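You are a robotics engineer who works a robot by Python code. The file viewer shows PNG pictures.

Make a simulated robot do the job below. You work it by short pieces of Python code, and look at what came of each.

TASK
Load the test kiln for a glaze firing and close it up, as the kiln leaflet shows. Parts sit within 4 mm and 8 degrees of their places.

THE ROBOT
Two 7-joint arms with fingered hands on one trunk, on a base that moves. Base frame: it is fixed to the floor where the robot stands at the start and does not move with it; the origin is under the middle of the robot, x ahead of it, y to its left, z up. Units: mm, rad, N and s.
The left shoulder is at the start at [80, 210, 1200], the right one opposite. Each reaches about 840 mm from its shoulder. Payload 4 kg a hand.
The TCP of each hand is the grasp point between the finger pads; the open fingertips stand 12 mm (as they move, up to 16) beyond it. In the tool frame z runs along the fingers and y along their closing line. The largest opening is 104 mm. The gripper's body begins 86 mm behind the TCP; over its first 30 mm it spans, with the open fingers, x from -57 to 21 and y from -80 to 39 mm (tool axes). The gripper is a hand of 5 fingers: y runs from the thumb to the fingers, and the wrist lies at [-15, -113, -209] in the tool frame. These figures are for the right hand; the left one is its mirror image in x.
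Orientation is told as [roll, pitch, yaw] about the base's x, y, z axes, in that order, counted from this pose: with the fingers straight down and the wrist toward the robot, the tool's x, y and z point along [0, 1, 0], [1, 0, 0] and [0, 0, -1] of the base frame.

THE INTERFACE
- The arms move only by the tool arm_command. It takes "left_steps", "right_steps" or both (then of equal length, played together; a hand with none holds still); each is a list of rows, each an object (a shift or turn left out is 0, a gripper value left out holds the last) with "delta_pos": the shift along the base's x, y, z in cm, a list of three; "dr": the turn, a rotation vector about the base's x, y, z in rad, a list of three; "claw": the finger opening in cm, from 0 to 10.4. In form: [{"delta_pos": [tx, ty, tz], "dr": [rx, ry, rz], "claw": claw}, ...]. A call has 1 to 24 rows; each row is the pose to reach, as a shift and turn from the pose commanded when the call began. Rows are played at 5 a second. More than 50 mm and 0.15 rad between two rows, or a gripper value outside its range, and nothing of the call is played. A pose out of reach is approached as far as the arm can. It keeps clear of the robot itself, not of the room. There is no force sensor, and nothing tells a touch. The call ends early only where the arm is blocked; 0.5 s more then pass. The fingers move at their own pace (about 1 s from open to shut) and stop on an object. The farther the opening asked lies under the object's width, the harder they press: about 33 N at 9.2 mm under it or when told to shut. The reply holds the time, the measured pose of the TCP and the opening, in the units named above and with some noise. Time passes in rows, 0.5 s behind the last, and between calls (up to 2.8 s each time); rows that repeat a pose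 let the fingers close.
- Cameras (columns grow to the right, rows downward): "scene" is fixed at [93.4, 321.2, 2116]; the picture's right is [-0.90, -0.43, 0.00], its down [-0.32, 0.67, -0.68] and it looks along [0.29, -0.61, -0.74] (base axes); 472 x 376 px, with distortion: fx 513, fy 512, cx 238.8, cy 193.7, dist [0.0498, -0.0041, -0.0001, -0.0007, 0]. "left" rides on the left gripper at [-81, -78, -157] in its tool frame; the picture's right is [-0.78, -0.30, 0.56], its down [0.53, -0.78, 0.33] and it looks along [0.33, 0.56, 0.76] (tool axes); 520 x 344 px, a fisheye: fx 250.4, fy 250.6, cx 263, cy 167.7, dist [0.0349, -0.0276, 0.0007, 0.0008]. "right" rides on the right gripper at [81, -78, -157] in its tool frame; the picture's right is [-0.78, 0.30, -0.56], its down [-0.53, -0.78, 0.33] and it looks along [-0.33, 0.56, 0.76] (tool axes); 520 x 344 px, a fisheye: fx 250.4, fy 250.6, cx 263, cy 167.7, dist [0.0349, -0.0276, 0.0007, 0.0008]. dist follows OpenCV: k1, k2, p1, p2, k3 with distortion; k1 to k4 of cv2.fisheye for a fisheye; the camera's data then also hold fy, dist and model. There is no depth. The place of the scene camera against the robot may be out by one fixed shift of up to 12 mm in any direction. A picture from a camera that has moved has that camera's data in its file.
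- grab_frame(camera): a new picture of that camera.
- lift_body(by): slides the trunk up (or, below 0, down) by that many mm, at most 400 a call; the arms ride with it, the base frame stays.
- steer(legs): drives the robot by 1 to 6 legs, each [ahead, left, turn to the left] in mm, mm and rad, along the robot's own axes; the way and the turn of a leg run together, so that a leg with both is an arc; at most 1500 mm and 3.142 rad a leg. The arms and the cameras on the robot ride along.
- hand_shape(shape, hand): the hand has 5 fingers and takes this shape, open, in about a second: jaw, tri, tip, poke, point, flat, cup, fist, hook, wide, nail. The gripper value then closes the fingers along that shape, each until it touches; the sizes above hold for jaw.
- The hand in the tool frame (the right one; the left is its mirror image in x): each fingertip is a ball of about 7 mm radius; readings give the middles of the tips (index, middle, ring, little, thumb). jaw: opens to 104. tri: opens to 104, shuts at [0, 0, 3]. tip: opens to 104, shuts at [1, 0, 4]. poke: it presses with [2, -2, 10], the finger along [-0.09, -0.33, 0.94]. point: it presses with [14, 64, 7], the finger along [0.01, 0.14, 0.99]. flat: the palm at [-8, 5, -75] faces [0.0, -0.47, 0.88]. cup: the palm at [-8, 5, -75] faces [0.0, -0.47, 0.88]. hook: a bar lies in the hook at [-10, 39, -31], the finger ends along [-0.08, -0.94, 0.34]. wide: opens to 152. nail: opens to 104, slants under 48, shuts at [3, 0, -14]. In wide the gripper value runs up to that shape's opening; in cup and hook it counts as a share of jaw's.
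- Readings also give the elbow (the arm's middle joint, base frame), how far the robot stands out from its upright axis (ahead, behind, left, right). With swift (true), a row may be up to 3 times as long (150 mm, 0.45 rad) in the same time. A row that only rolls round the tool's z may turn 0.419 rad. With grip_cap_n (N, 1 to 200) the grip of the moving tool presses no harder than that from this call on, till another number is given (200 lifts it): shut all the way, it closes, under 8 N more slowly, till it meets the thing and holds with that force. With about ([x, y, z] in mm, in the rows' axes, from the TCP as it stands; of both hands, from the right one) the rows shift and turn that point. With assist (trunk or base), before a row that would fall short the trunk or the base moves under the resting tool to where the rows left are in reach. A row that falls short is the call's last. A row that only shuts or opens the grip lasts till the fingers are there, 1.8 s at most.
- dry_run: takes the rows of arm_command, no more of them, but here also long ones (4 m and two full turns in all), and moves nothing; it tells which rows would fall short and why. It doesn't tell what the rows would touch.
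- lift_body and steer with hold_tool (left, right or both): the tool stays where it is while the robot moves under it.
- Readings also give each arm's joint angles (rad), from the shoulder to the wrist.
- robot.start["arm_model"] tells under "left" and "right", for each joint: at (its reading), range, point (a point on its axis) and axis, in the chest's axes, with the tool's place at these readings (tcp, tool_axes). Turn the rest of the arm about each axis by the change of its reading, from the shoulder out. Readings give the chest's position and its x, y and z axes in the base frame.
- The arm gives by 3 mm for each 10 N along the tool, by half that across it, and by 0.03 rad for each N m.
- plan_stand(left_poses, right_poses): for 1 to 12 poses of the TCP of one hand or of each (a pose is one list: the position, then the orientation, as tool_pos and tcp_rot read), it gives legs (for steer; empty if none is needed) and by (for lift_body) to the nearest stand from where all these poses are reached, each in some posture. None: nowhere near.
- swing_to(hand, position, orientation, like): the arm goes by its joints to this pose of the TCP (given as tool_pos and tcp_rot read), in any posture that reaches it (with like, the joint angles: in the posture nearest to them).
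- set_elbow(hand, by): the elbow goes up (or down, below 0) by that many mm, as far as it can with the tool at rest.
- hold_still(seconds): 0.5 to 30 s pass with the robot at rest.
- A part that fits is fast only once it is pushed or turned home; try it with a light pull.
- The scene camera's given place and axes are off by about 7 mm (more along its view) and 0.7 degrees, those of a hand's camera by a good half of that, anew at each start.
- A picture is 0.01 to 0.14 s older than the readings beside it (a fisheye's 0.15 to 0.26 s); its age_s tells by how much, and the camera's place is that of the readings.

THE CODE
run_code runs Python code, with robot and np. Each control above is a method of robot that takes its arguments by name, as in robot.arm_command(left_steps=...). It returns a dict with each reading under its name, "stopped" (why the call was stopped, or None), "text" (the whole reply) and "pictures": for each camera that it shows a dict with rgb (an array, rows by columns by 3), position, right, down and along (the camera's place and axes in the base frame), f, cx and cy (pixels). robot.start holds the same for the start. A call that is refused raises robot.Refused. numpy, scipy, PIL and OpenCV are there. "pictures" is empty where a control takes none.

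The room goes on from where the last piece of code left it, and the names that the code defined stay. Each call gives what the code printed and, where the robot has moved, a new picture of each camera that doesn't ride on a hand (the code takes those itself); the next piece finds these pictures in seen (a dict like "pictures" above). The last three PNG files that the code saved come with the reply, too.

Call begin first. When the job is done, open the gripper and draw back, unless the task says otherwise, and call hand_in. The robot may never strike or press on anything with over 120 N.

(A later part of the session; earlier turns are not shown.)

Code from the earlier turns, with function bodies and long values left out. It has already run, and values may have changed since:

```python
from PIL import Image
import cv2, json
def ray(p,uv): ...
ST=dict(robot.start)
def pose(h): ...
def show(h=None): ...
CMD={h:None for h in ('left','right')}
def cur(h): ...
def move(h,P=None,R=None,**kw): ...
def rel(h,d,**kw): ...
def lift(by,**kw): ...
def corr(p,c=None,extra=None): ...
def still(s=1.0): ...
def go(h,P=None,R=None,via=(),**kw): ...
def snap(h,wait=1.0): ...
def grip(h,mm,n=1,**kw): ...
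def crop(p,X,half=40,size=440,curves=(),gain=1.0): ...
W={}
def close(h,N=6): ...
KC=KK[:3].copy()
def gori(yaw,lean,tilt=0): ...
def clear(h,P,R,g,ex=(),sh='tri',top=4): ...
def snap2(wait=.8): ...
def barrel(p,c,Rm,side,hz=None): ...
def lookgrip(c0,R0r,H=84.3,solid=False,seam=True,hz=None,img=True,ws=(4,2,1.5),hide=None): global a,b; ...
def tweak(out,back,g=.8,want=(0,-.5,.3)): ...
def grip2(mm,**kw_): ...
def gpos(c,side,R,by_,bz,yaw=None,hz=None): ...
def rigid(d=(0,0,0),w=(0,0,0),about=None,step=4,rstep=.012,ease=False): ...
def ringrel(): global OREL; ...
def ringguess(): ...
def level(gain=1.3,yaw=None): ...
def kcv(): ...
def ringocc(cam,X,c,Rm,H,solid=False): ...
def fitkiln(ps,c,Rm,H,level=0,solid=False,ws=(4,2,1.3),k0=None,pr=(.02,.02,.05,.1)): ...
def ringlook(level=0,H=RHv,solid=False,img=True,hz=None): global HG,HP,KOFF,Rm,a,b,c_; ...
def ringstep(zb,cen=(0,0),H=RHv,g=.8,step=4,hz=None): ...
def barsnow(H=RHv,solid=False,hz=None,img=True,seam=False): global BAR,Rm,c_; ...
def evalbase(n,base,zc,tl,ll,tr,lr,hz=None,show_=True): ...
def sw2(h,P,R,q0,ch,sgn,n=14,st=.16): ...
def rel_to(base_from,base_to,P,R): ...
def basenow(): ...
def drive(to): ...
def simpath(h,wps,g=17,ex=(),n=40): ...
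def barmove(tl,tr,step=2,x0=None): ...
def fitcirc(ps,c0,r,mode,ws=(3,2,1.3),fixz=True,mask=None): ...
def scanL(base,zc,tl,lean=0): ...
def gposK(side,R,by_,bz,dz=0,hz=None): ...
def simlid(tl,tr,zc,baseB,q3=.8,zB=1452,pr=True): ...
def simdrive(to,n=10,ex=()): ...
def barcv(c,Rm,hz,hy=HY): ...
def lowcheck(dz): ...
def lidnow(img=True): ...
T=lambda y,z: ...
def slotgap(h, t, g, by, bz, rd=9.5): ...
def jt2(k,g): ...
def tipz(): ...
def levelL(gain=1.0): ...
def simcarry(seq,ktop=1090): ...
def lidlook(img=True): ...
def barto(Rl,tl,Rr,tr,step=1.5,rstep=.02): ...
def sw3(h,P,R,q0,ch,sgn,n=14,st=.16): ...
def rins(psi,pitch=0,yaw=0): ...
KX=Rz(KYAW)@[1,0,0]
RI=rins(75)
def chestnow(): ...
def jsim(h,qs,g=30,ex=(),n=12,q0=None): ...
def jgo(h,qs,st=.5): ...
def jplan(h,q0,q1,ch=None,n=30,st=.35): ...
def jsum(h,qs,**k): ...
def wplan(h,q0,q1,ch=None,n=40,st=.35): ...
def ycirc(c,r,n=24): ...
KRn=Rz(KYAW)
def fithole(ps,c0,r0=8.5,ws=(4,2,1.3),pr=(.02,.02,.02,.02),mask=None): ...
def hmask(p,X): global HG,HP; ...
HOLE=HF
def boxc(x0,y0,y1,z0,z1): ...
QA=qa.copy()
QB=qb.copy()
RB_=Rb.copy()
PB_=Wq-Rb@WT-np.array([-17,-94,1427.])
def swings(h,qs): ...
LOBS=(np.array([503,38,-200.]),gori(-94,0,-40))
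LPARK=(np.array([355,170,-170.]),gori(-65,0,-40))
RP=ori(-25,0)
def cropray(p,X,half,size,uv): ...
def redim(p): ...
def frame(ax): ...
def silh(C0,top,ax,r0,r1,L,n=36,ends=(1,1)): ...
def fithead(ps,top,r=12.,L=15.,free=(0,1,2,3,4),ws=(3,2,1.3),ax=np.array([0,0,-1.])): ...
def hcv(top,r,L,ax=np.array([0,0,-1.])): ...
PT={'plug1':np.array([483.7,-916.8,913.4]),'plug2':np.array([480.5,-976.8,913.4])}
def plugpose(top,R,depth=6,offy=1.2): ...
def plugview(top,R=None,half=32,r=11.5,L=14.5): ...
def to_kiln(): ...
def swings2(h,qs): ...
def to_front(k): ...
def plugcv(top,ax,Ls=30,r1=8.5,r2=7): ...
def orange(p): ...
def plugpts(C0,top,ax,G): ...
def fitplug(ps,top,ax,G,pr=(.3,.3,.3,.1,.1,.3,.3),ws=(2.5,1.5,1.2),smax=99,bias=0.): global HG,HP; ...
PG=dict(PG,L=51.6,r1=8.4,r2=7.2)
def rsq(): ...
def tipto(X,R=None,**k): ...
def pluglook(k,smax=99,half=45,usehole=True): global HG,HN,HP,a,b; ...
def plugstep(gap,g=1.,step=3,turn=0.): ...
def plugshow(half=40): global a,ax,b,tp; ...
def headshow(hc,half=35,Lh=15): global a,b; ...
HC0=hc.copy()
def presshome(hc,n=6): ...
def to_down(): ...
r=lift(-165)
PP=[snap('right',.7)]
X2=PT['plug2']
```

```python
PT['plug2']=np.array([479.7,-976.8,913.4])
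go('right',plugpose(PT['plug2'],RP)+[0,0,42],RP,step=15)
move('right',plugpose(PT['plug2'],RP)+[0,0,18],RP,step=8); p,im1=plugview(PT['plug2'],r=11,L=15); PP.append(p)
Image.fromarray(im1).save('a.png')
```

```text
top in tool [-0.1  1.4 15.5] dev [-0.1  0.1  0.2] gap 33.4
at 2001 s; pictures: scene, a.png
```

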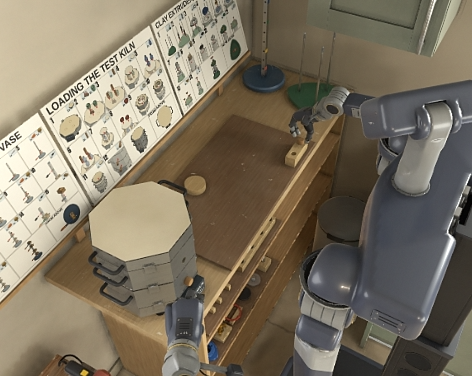

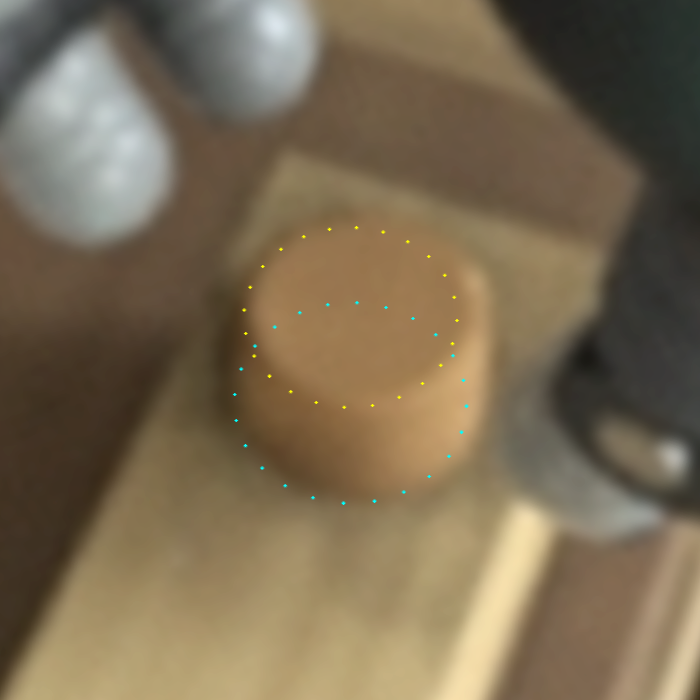

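```python
q=corr(p); uv=cropray(q,PT['plug2']-[0,0,6],32,700,(361,309)); d=ray(q,uv); X=q['position']+d*(913.4-q['position'][2])/d[2]; print(X-PT['plug2']); PT['plug2']=X
move('right',plugpose(PT['plug2'],RP),RP,step=4); p,im1=plugview(PT['plug2'],r=11,L=15)
close('right',8); p,im2=plugview(PT['plug2'],r=11,L=15)
tips=np.array(ST['right_fingertips'])[[0,1,4]]
Image.fromarray(np.hstack([im1,im2])).save('a.png')
```

```text
[-0.74 -0.89  0.  ]
top in tool [-0.   1.9 -1.4] dev [-0.7  0.3  1.3] gap 32.8
gap 14.9 [[9.2, 14.7, 4.3], [-8.8, 15.1, 3.5], [-24.0, -5.3, -65.4], [-36.0, -5.6, -69.5], [0.5, -15.4, 3.0]]
top in tool [-0.1  1.6 -1.6] dev [-0.3  0.3  1.1] gap 14.8
at 2006 s; pictures: scene, a.png
```

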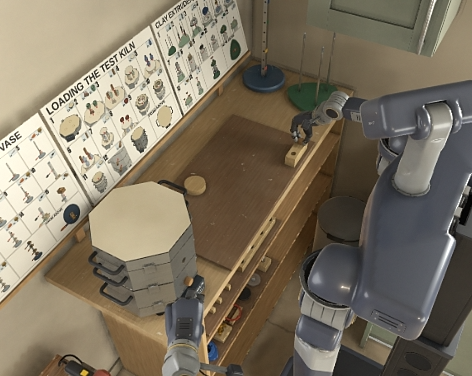

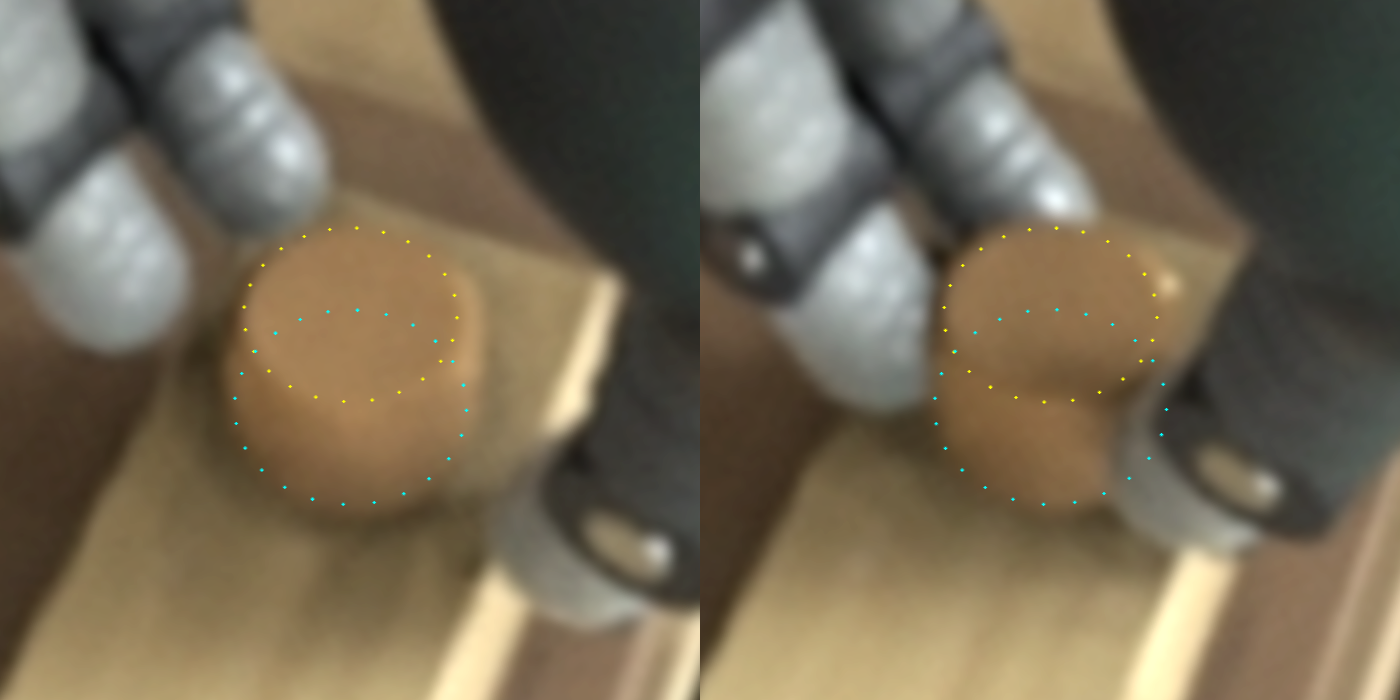

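```python
OP=np.array([0.,1.3,-2.2]); OA=np.array([0,0,1.])
ims=[]
for dz in (10,14,30):
    rel('right',[0,0,dz],step=3 if dz<20 else 6); p=snap('right',.6); P,R=p['T']; top=P+R@OP
    ims.append(crop(corr(p),top-[0,0,18],45,520,[hcv(top,9.5,14)[0],hcv(top,11,14)[1]],1.3)); print(ST['right_finger_gap'],(P-cur('right')[0]).round(1))
Image.fromarray(np.hstack(ims)).save('a.png')
```

```text
14.6 [0.2 0.3 0.3]
14.7 [ 0.7 -0.6  0.3]
15.8 [0.9 0.5 0.6]
at 2012 s; pictures: scene, a.png
```

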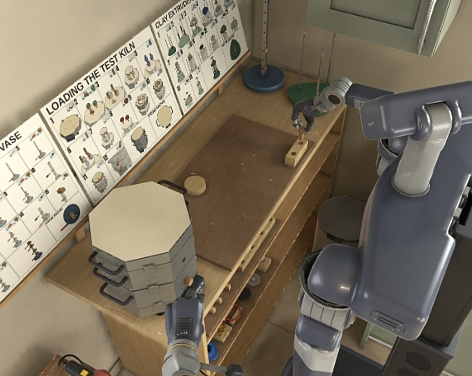

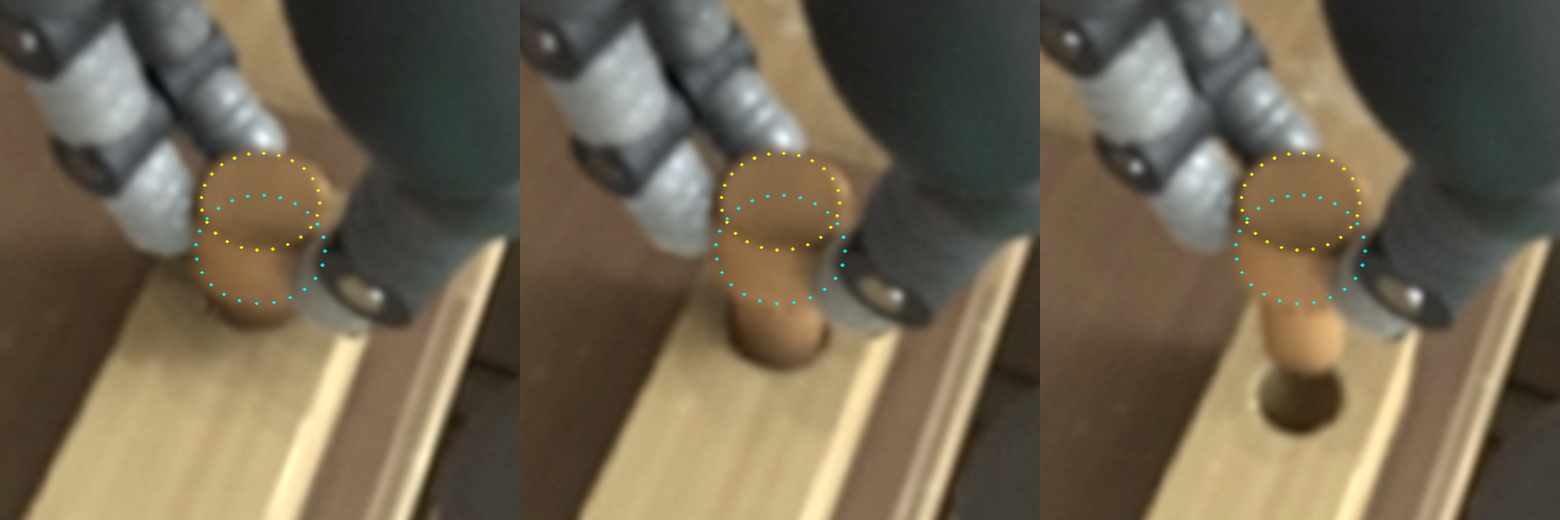

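```python
del W['plug2']
to_kiln()
q=np.array(ST['right_joint angles']); qs=wplan('right',q,QB,st=.25); jsum('right',qs); swings2('right',qs); show()
```

```text
left (169.5, 'tab') (230, 'board') [ 351.  156. 1255.]
right (248.5, 'block') (151, 'cab') [ 395. -661. 1158.]
base [-27.  -95.1  -4.6]
left [ 347.5  159.  1256.1] [  0.  -39.8 -64.4] gap 12.4 q [ 1.62  0.51 -0.74  1.84  1.89 -1.83 -0.98] elb [  65.3  239.3 1159. ]
right [ 508.2 -603.9 1118.9] [ -0.1   0.1 -24.6] gap 16.2 q [ 1.22  1.35 -1.64  1.32  1.02 -0.89  0.62] elb [  99.7 -599.5 1359.3]
base [-27.0, -95.1, -0.081] chest [-18.5, -98.0, 1424.1] t 2020.2
right (144.5, 'kiln') (199, 'kiln') other arm 564 box [ 507. -602. 1120.] [ 579. -578. 1156.]
right (144.0, 'kiln') (196, 'kiln') other arm 565 box [ 579. -584. 1156.] [ 616. -576. 1206.]
right (158.6, 'kiln') (198, 'kiln') other arm 570 box [ 616. -612. 1206.] [ 626. -584. 1255.]
right (198.9, 'leaflet') (204, 'kiln') other arm 564 box [ 612. -643. 1255.] [ 624. -612. 1288.]
right (199.0, 'tab') (213, 'kiln') other arm 534 box [ 587. -671. 1288.] [ 612. -643. 1312.]
right (194.6, 'tab') (219, 'kiln') other arm 507 box [ 556. -693. 1312.] [ 587. -671. 1329.]
0 [ 1.21  1.08 -1.34  1.33  0.84 -0.66  0.51]
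1 [ 1.18  0.93 -1.2   1.3   0.69 -0.36  0.55]
2 [ 1.05  0.72 -0.84  1.28  0.59 -0.16  0.36]
4 [ 0.78  0.56 -0.36  1.23  0.43  0.26  0.18]
5 [ 0.64  0.52 -0.11  1.2   0.3   0.47  0.13]
left [ 347.1  159.3 1256.2] [  0.  -39.8 -64.4] gap 12.4 q [ 1.62  0.51 -0.74  1.84  1.89 -1.83 -0.98] elb [  67.6  237.6 1156.4]
right [ 556.2 -693.3 1328.1] [  89.9  -70.  -118.2] gap 15.0 q [ 0.64  0.53 -0.11  1.2   0.3   0.47  0.13] elb [ 141.6 -402.  1155.6]
base [-27.0, -95.1, -0.081] chest [-18.8, -98.7, 1423.5] t 2026.2
at 2026 s; pictures: scene
```

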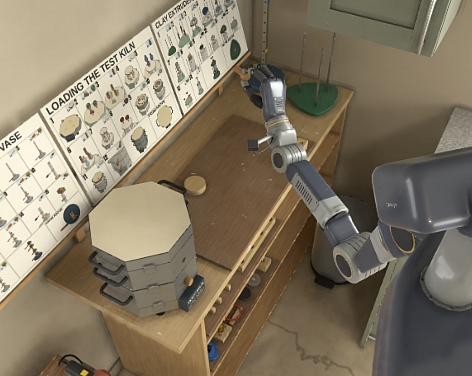

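```python
go('left',LOBS[0]+[-20,-20,ST['chest position'][2]+10],LOBS[1])
r=lift(1310-ST['chest position'][2]); CMD['left']=CMD['right']=None
wr=[(np.array([430,-510,1145.]),rins(50,0,-10)),(HOLE[1]-KX*120+[0,-5,25],RI)]
simpath('right',wr,g=22); go('right',wr[1][0],wr[1][1],via=wr[:1],step=25); show(); still(.5)
a,b=snap2(); P,R=b['T']
tp,ax,G2,e,n=fitplug([b],P+R@OP,R[:,2],PG,pr=(1,1,1,.05,.05,3,.3)); print(((tp-P)@R).round(1),(ax@R).round(3),G2,e,n)
tp_,ax_,G_,e,n=fitplug([a,b],tp,ax,PG); print(((tp_-P)@R).round(1),(ax_@R).round(3),G_,e,n)
HP={};HG={}
c1,r1,e1,n1=fithole([b],HOLE[1],8.9,ws=(6,3,1.3),pr=(.2,.02,.02,3)); print('hole',((c1-HOLE[1])@KRn).round(1),r1,e1,n1)
Image.fromarray(np.hstack([crop(corr(p),tp+ax*25,55,760,[plugpts(corr(p)['position'],tp,ax,G2)[0],ycirc(c1,8.9)],1.2) for p in (b,a)])).save('a.png')
```

```text
right hand (100.1, 'kiln') [ 429. -402. 1103.] arm (86, 'board') [ 472. -571. 1169.] mg 0.71 [ 0.18 -0.25 -0.7   1.67  1.19  1.16 -0.04]
left [ 485.6   17.4 1120.6] [ -0.3 -40.2 -93.7] gap 12.4 q [ 0.83  0.89 -0.84  1.23  2.   -1.63 -1.3 ] elb [ 227.5  270.6 1106.1]
right [ 429.6 -294.4 1059. ] [ 89.7 -15.2 -93.9] gap 14.1 q [ 0.18 -0.25 -0.71  1.67  1.2   1.16 -0.04] elb [ -45.8 -299.6 1022.7]
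base [-27.0, -95.1, -0.081] chest [-17.6, -95.8, 1310.5] t 2035.0
[ 0.3  1.4 -2.1] [-0.05  0.03  1.  ] {'rh': 11.0, 'Lh': 15.0, 'r1': np.float64(8.852899299203129), 'r2': np.float64(7.6528992992031295), 'L': np.float64(51.60191605496488)} 0.11 [39]
[ 1.8  0.3 -4.3] [-0.06  0.03  1.  ] {'rh': 11.0, 'Lh': 15.0, 'r1': np.float64(8.77135786494285), 'r2': np.float64(7.571357864942849), 'L': np.float64(50.96048307678486)} 0.2 [58, 41]
hole [ 0.6  0.3 -0.3] 8.7 0.06 [36]
at 2036 s; pictures: scene, a.png
```

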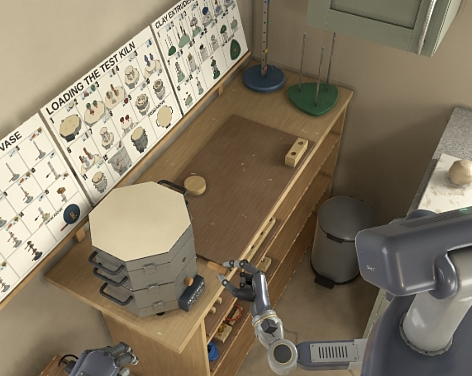

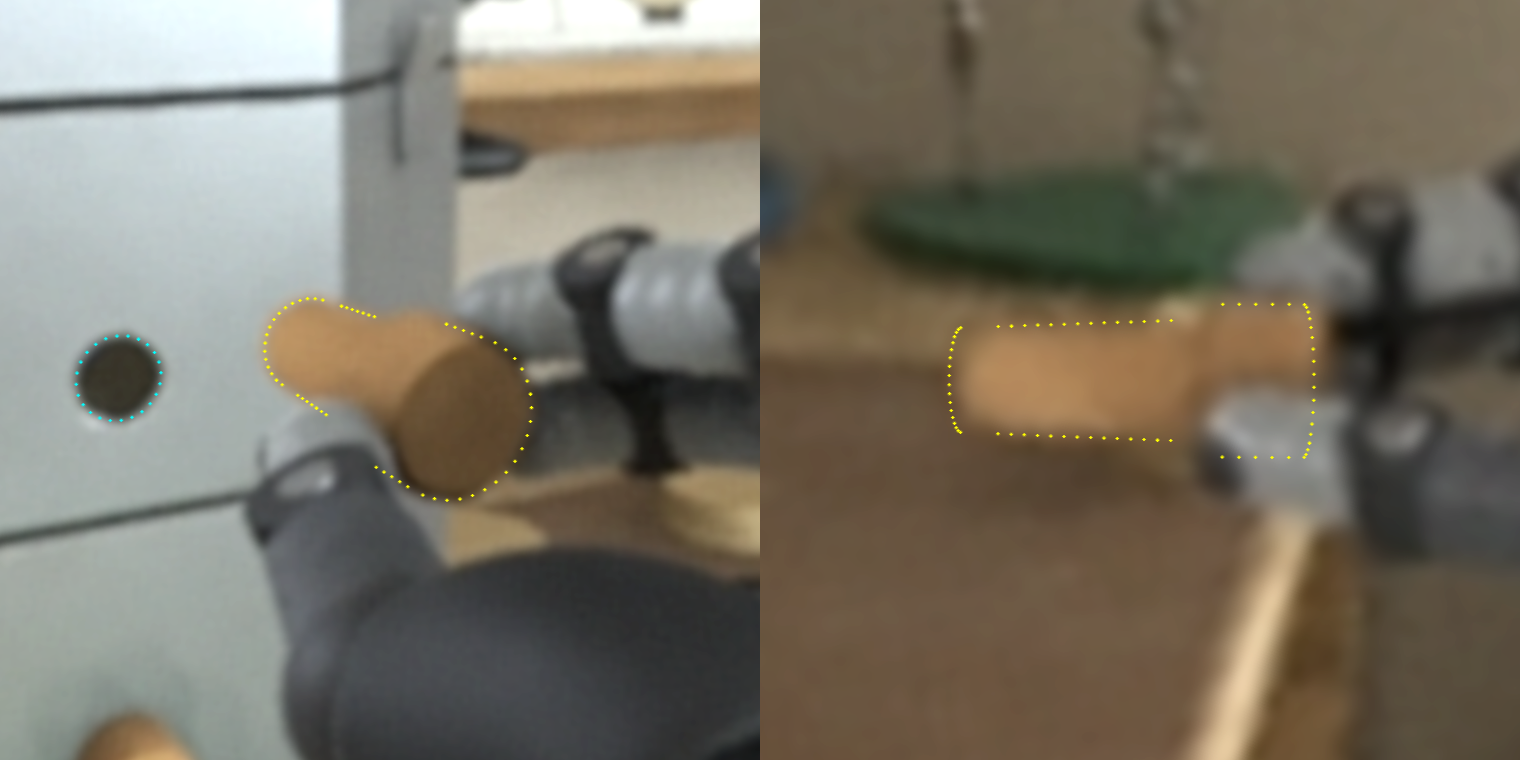

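```python
OP=(tp-P)@R; OA=ax@R; HV=[b]; HN=c1.copy()
tipto(HN-KX*29,rsq(),step=10); still(.5)
tp,ax,hc=pluglook(1,half=55)
```

```text
plug in tool [ 0.8  1.5 -2.1] [-0.06  0.02  1.  ] 0.09 [44] axis vs hole [ 1.   -0.   -0.02]
hole [-0.6  0.4 -0.1] 0.18 [36, 26] this view [ 0.  -0.5 -0.3] [26]
tip - hole [-27.9  -1.4  -2. ] head top - hole [-79.5  -1.3  -1. ] dev [-0.2 -1.8 -1.5] gap 15.3
at 2039 s; pictures: scene, a.png
```

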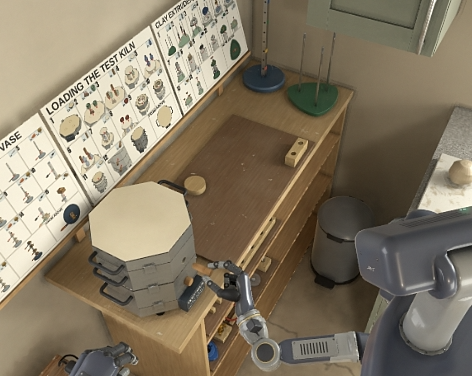

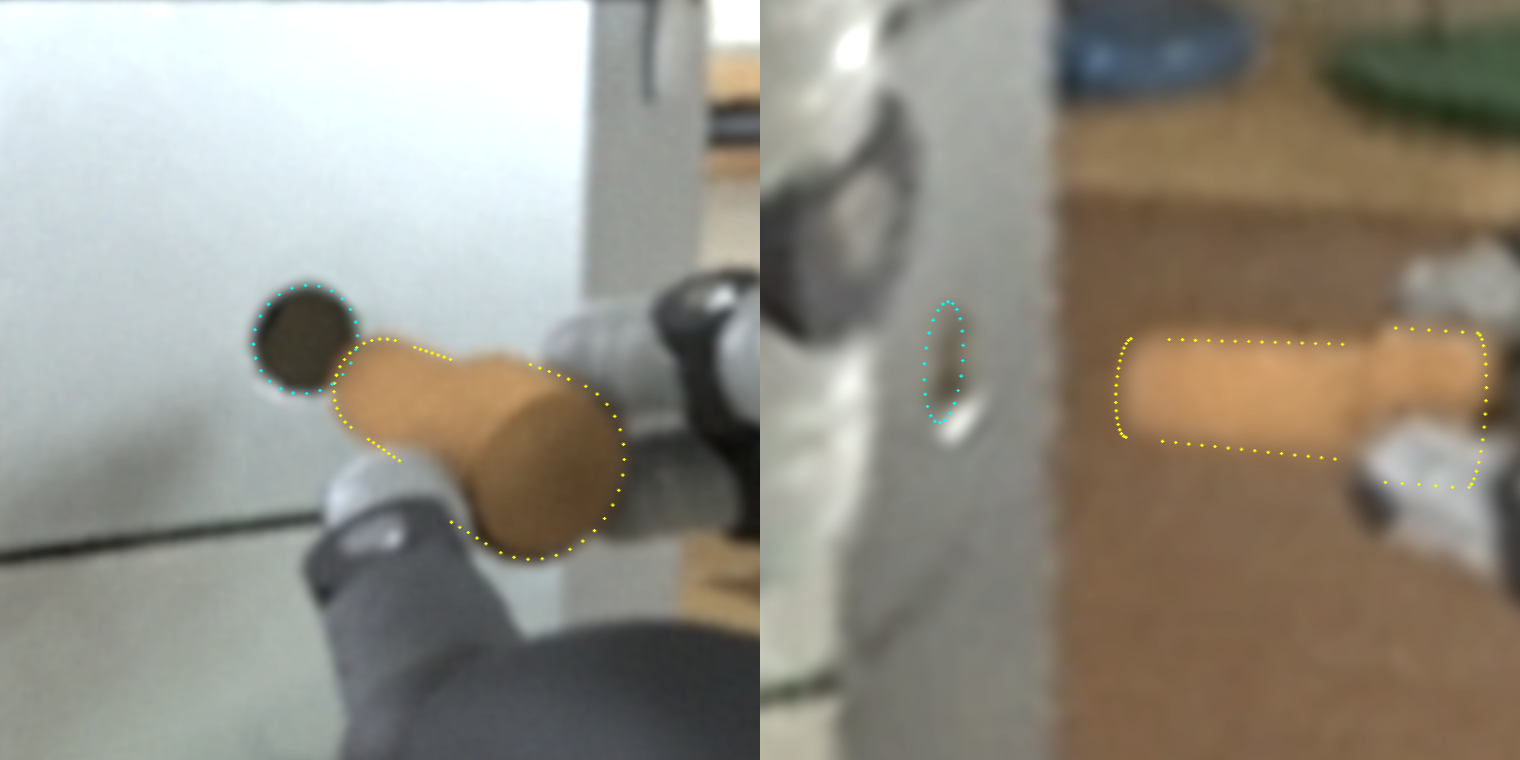

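```python
hc=hc-[0,0,.6]; P,R=b['T']; OP=(OP+(tp-P)@R)/2; OA=(OA+ax@R); OA/=np.linalg.norm(OA)
plugstep(6,g=.8); plugshow()
```

```text
tip - hole [-6.   1.3  0. ] head top - hole [-57.6   1.3   0.8] axis [ 1.   -0.   -0.01] dev [-0.1 -0.2 -1.2] gap 14.1 [[8.7, 14.6, 5.2], [-9.0, 15.0, 4.1], [-0.3, -15.5, 2.6]]
at 2042 s; pictures: scene, a.png
```

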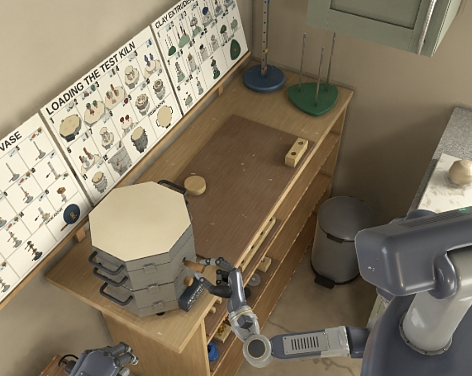

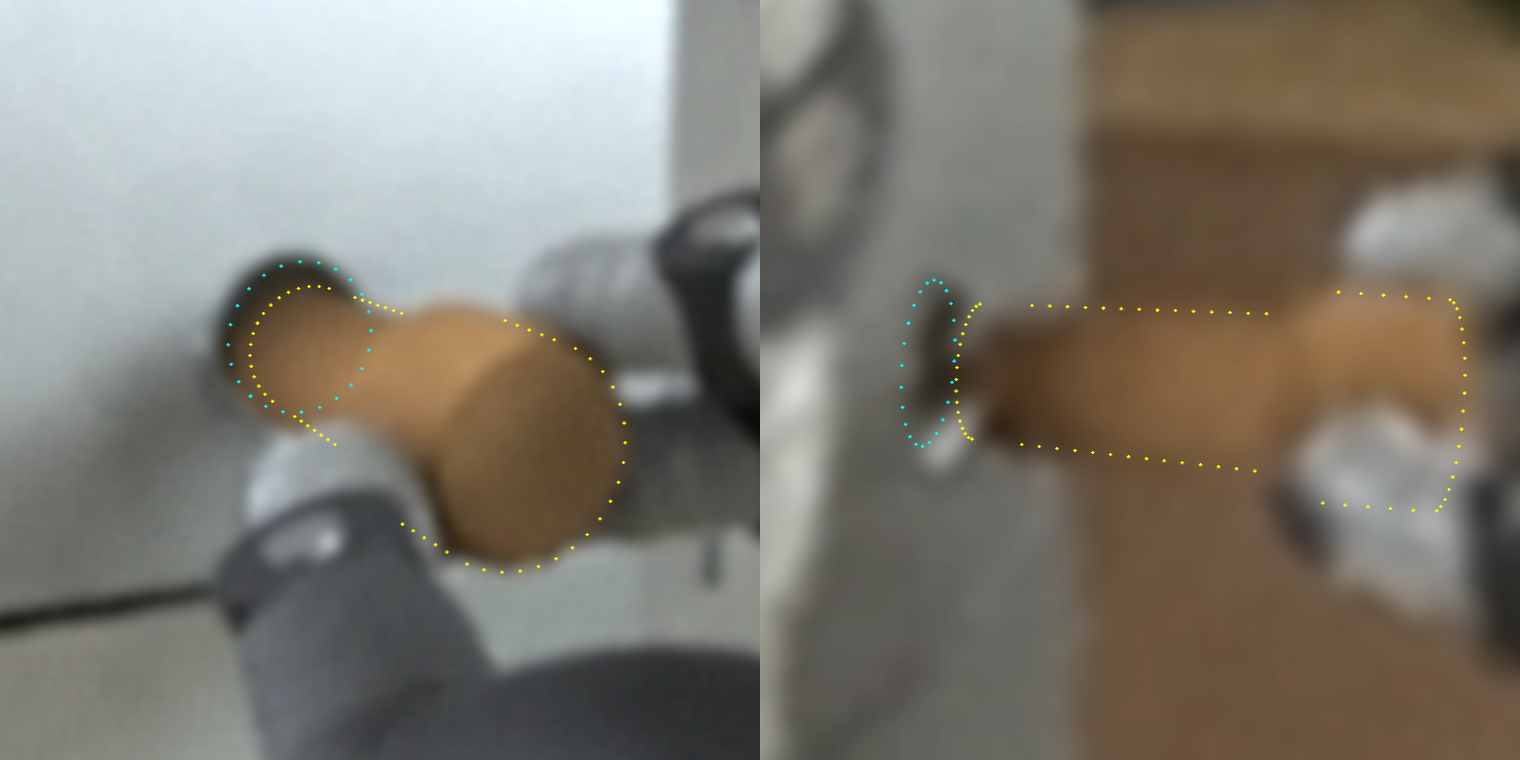

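```python
hc=hc+KRn@[0,.7,.9]
P,R=b['T']; tipn=tp+ax*PG['L']+KRn@[0,.7,-1.3]; OA=(tipn-tp)@R; OA/=np.linalg.norm(OA); ax=R@OA
plugstep(4,g=1,step=1.5,turn=.7); plugshow()
```

```text
tip - hole [-3.1 -1.3 -0. ] head top - hole [-54.7  -1.7   0.3] axis [ 1.    0.01 -0.01] dev [ 0.8 -1.6 -1.5] gap 14.1 [[8.7, 14.6, 5.2], [-9.0, 15.0, 4.1], [-0.3, -15.5, 2.6]]
at 2044 s; pictures: scene, a.png
```

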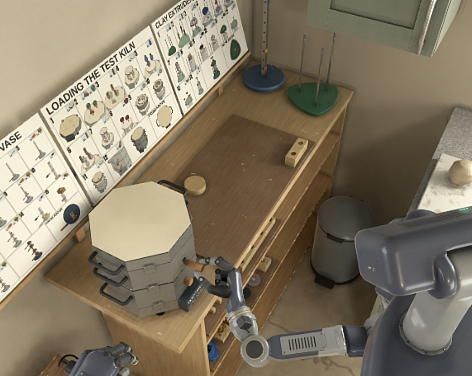

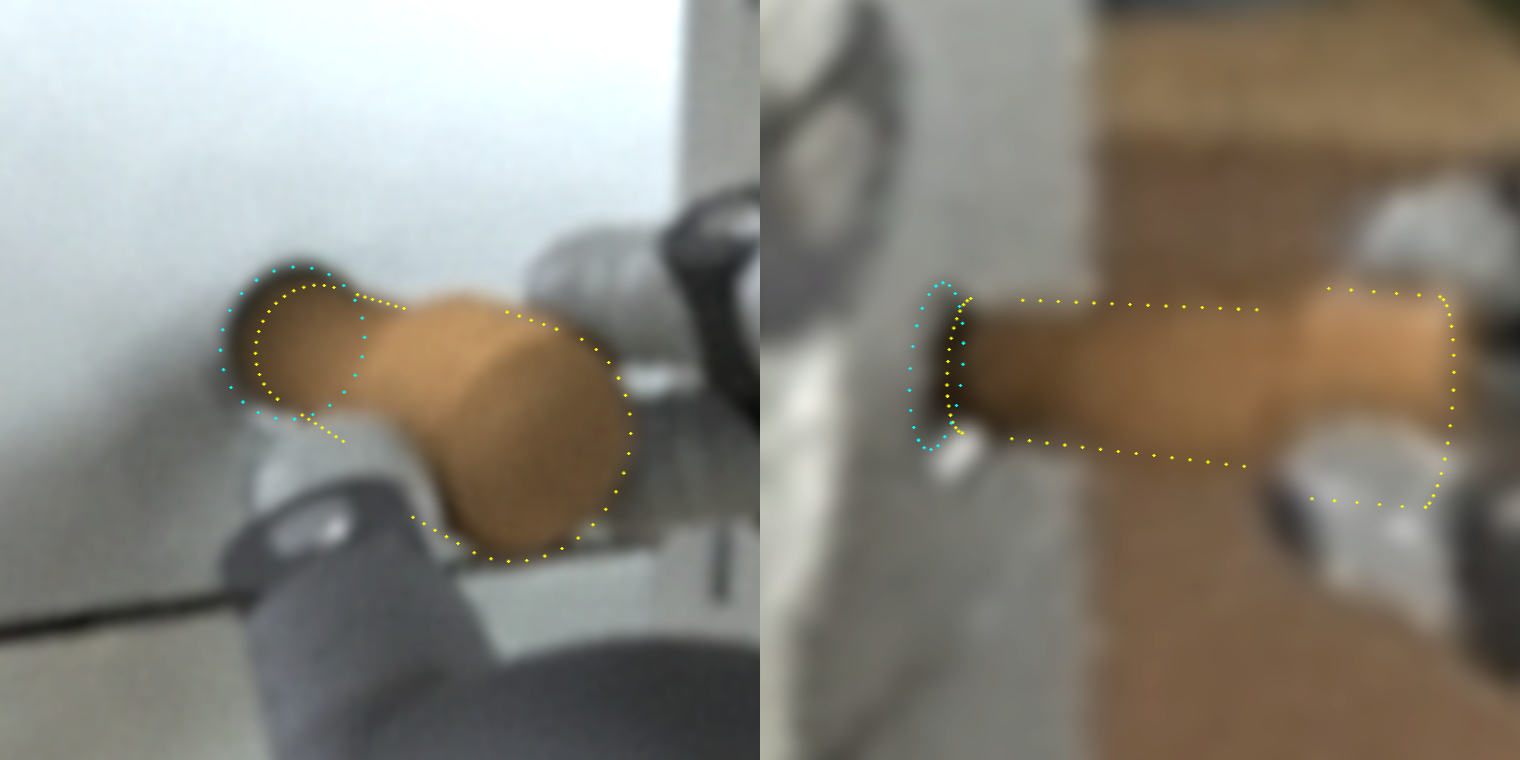

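```python
hc=hc+KRn@[0,-.4,.2]
plugstep(-8,g=.4,step=1.5); plugshow()
```

```text
tip - hole [ 8.2 -0.  -0.5] head top - hole [-43.4  -0.3  -0.2] axis [ 1.    0.01 -0.01] dev [ 1.1 -1.  -1.9] gap 14.1 [[8.7, 14.6, 5.2], [-9.0, 15.1, 2.6], [0.7, -15.0, 2.8]]
at 2047 s; pictures: scene, a.png
```

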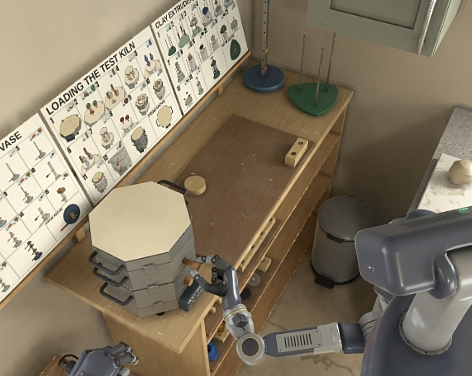

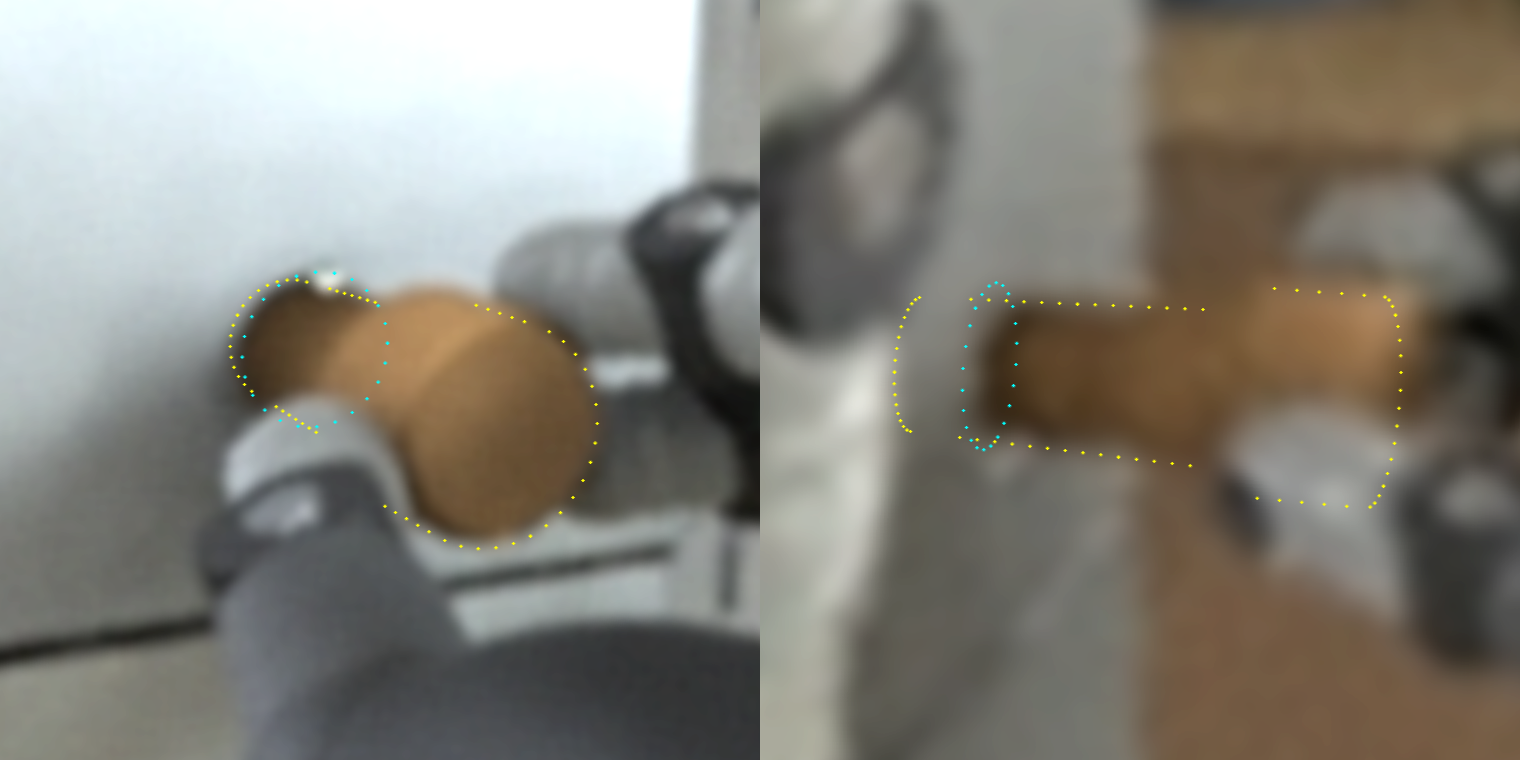

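```python
plugstep(-21,g=.3,step=2.5); plugshow(); plugstep(-31,g=.3,step=2); plugshow(35)
P,R=pose('right'); d0=1.0
for i in range(5):
    rel('right',KX*2.3,step=1.2); still(.5); plugshow(35); d=((pose('right')[0]-cur('right')[0])@KRn)[0]-d0
    if d<-2.8: break
```

```text
tip - hole [20.3  0.8  0.6] head top - hole [-31.3   0.5   0.9] axis [ 1.    0.01 -0.01] dev [ 0.4 -0.3 -1. ] gap 14.2 [[8.2, 14.4, 4.1], [-8.3, 14.3, 3.9], [0.3, -15.8, 2.6]]
tip - hole [30.9  0.2 -0.2] head top - hole [-20.7  -0.1   0.2] axis [ 1.    0.01 -0.01] dev [ 0.3 -0.6 -1.5] gap 14.8 [[8.2, 14.4, 4.1], [-9.0, 15.0, 4.7], [0.3, -15.8, 2.6]]
tip - hole [32.2  0.1  0.5] head top - hole [-19.4  -0.3   0.9] axis [ 1.    0.01 -0.01] dev [-0.7 -0.7 -0.8] gap 14.5 [[8.2, 14.4, 4.1], [-9.0, 15.0, 4.7], [0.3, -15.8, 2.6]]
tip - hole [34.8 -0.4 -0.5] head top - hole [-16.8  -0.7  -0.2] axis [ 1.    0.01 -0.01] dev [-0.4 -1.2 -1.9] gap 14.1 [[8.2, 14.4, 4.1], [-9.0, 15.0, 4.7], [1.5, -14.6, 3.1]]
tip - hole [35.8 -0.3  0. ] head top - hole [-15.8  -0.6   0.4] axis [ 1.    0.01 -0.01] dev [-1.7 -1.  -1.3] gap 13.7 [[8.2, 14.4, 4.1], [-8.7, 14.6, 3.1], [-0.3, -15.1, 3.2]]
tip - hole [35.6 -0.7  0.4] head top - hole [-16.   -0.9   0.7] axis [ 1.    0.   -0.01] dev [-4.2 -1.4 -1. ] gap 15.3 [[8.8, 14.1, 4.1], [-8.7, 14.6, 3.1], [-0.3, -15.1, 3.2]]
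at 2061 s; pictures: scene, a.png
```

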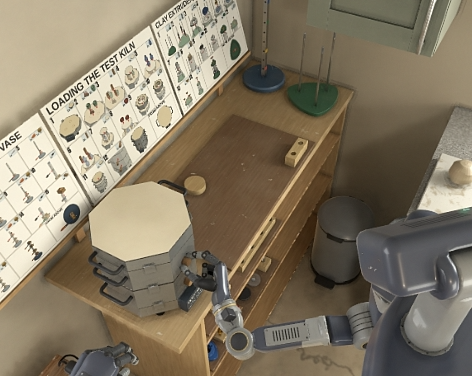

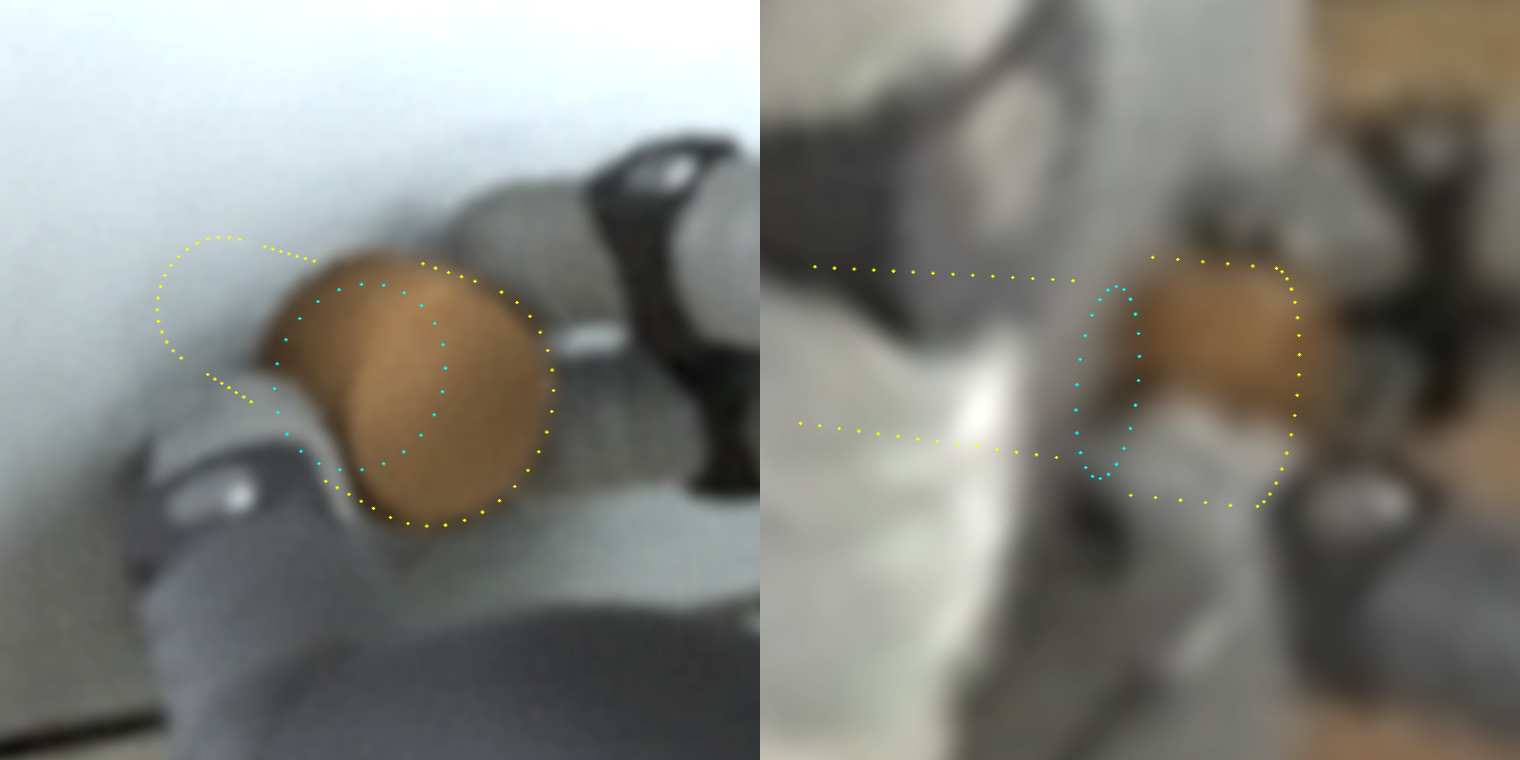

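```python
rel('right',-KX*3.5,step=1.5); grip('right',32); still(.5)
rel('right',-KX*30,step=5); still(.5); HC1=hc.copy()
presshome(HC1); headshow(HC1,Lh=16)
```

```text
[[7.8, 5.0, 4.1], [-7.7, 3.2, 3.3], [0.8, -0.7, 1.8]]
[-29.5   1.1  -0.1] -1.7
[-29.3   0.7  -0.4] -3.3
[-29.2   0.7  -0.5] -5.0
tcp - hole [-51.7   2.   -0.1] dev [ 1.  -0.4 -1.4]
at 2075 s; pictures: scene, a.png
```

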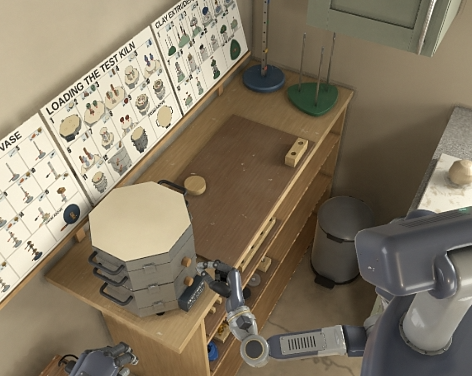

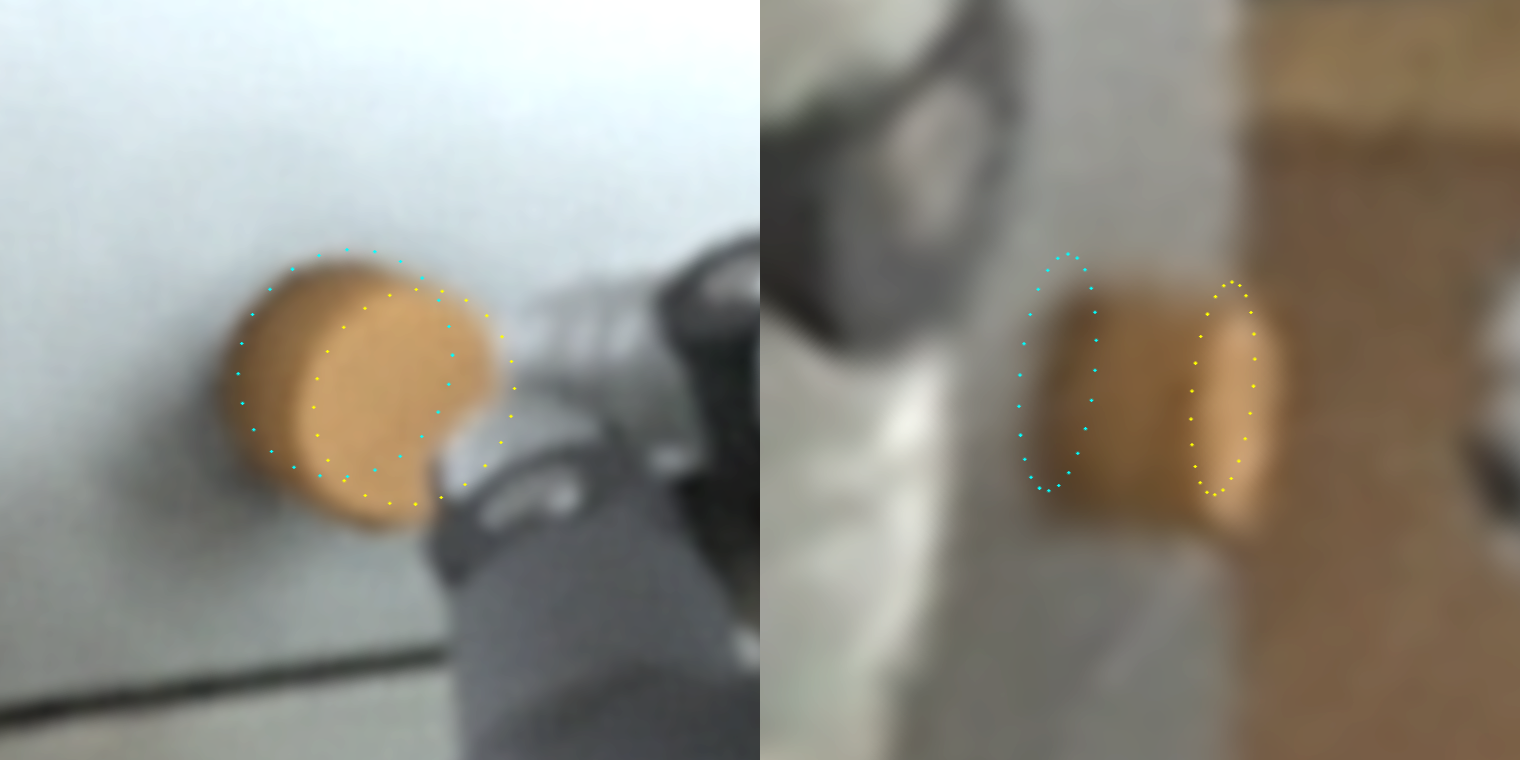

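```python
rel('right',-KX*65+[0,-30,-20],step=15); grip('right',60,grip_cap_n=200)
wl=[(np.array([597,-45,1075.]),gori(-94,0,-42))]; simpath('left',wl); go('left',*wl[0],step=20); still(.7)
a,b=snap2(); print(corr(a)['position'].round(),((corr(a)['position']-HC0)@KRn).round())
M=(HC0+HC1)/2
Image.fromarray(np.hstack([crop(corr(a),M-KX*8,75,800,[],1.3),crop(corr(b),M+[0,0,10],150,800,[],1.1)])).save('a.png')
```

```text
left hand (110.5, 'kiln') [ 597.  -45. 1075.] arm (187, 'ledge') [ 597.  -45. 1075.] mg 0.40 [ 0.36  1.14 -0.78  0.43  2.07 -1.6  -1.69]
[ 528.  124. 1139.] [-45. 415. 188.]
at 2081 s; pictures: scene, a.png
```

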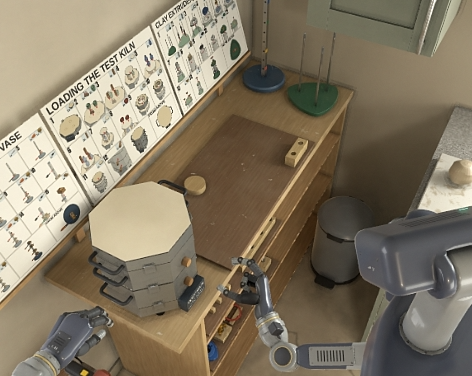

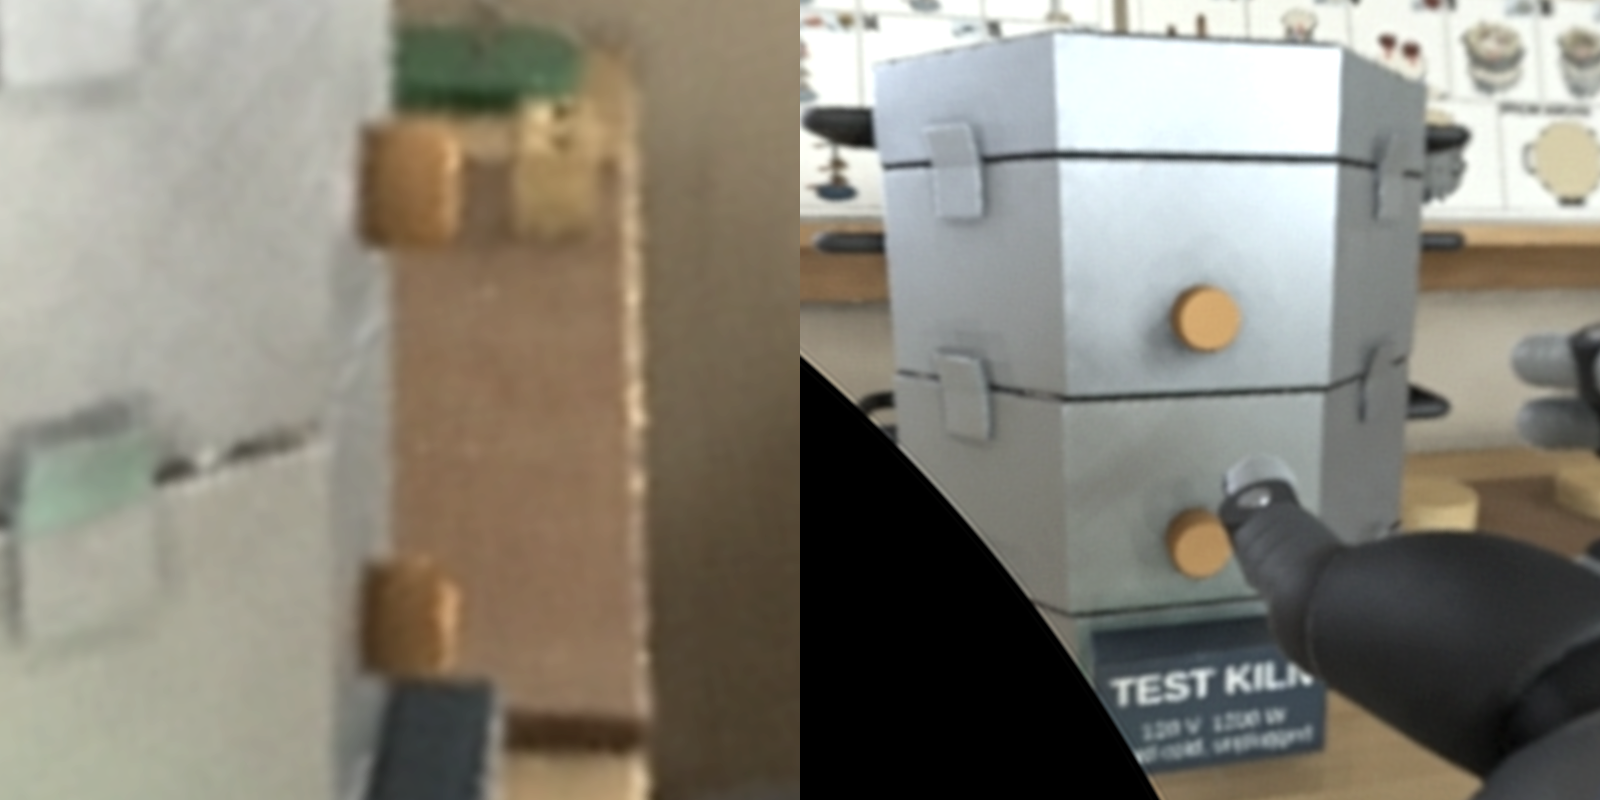

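```python
go('left',[440,90,1150],gori(-85,0,-40),step=25); grip('left',60,grip_cap_n=200)
go('right',cur('right')[0]+[-25,-150,20],rins(55,0,-10),step=25); still(1); show()
s0=robot.start['pictures']['scene']['rgb']; s1=robot.grab_frame(camera='scene')['pictures']['scene']['rgb']
Image.fromarray(np.hstack([cv2.resize(s[20:350,30:370],None,fx=2.3,fy=2.3,interpolation=cv2.INTER_CUBIC) for s in (s0,s1)])).save('a.png')
```

```text
left [ 438.8   88.8 1150. ] [  0.2 -40.2 -85.1] gap 58.7 q [ 1.11  0.81 -0.8   1.47  2.   -1.69 -1.14] elb [ 172.1  288.6 1095.2]
right [ 404.7 -467.8 1035.1] [  89.7  -35.1 -103.8] gap 61.2 q [ 0.28 -0.32 -0.15  1.58  0.7   0.88  0.3 ] elb [ -63.7 -276.1 1035. ]
base [-27.0, -95.1, -0.081] chest [-18.7, -97.3, 1310.8] t 2087.7
at 2088 s; pictures: scene, a.png
```

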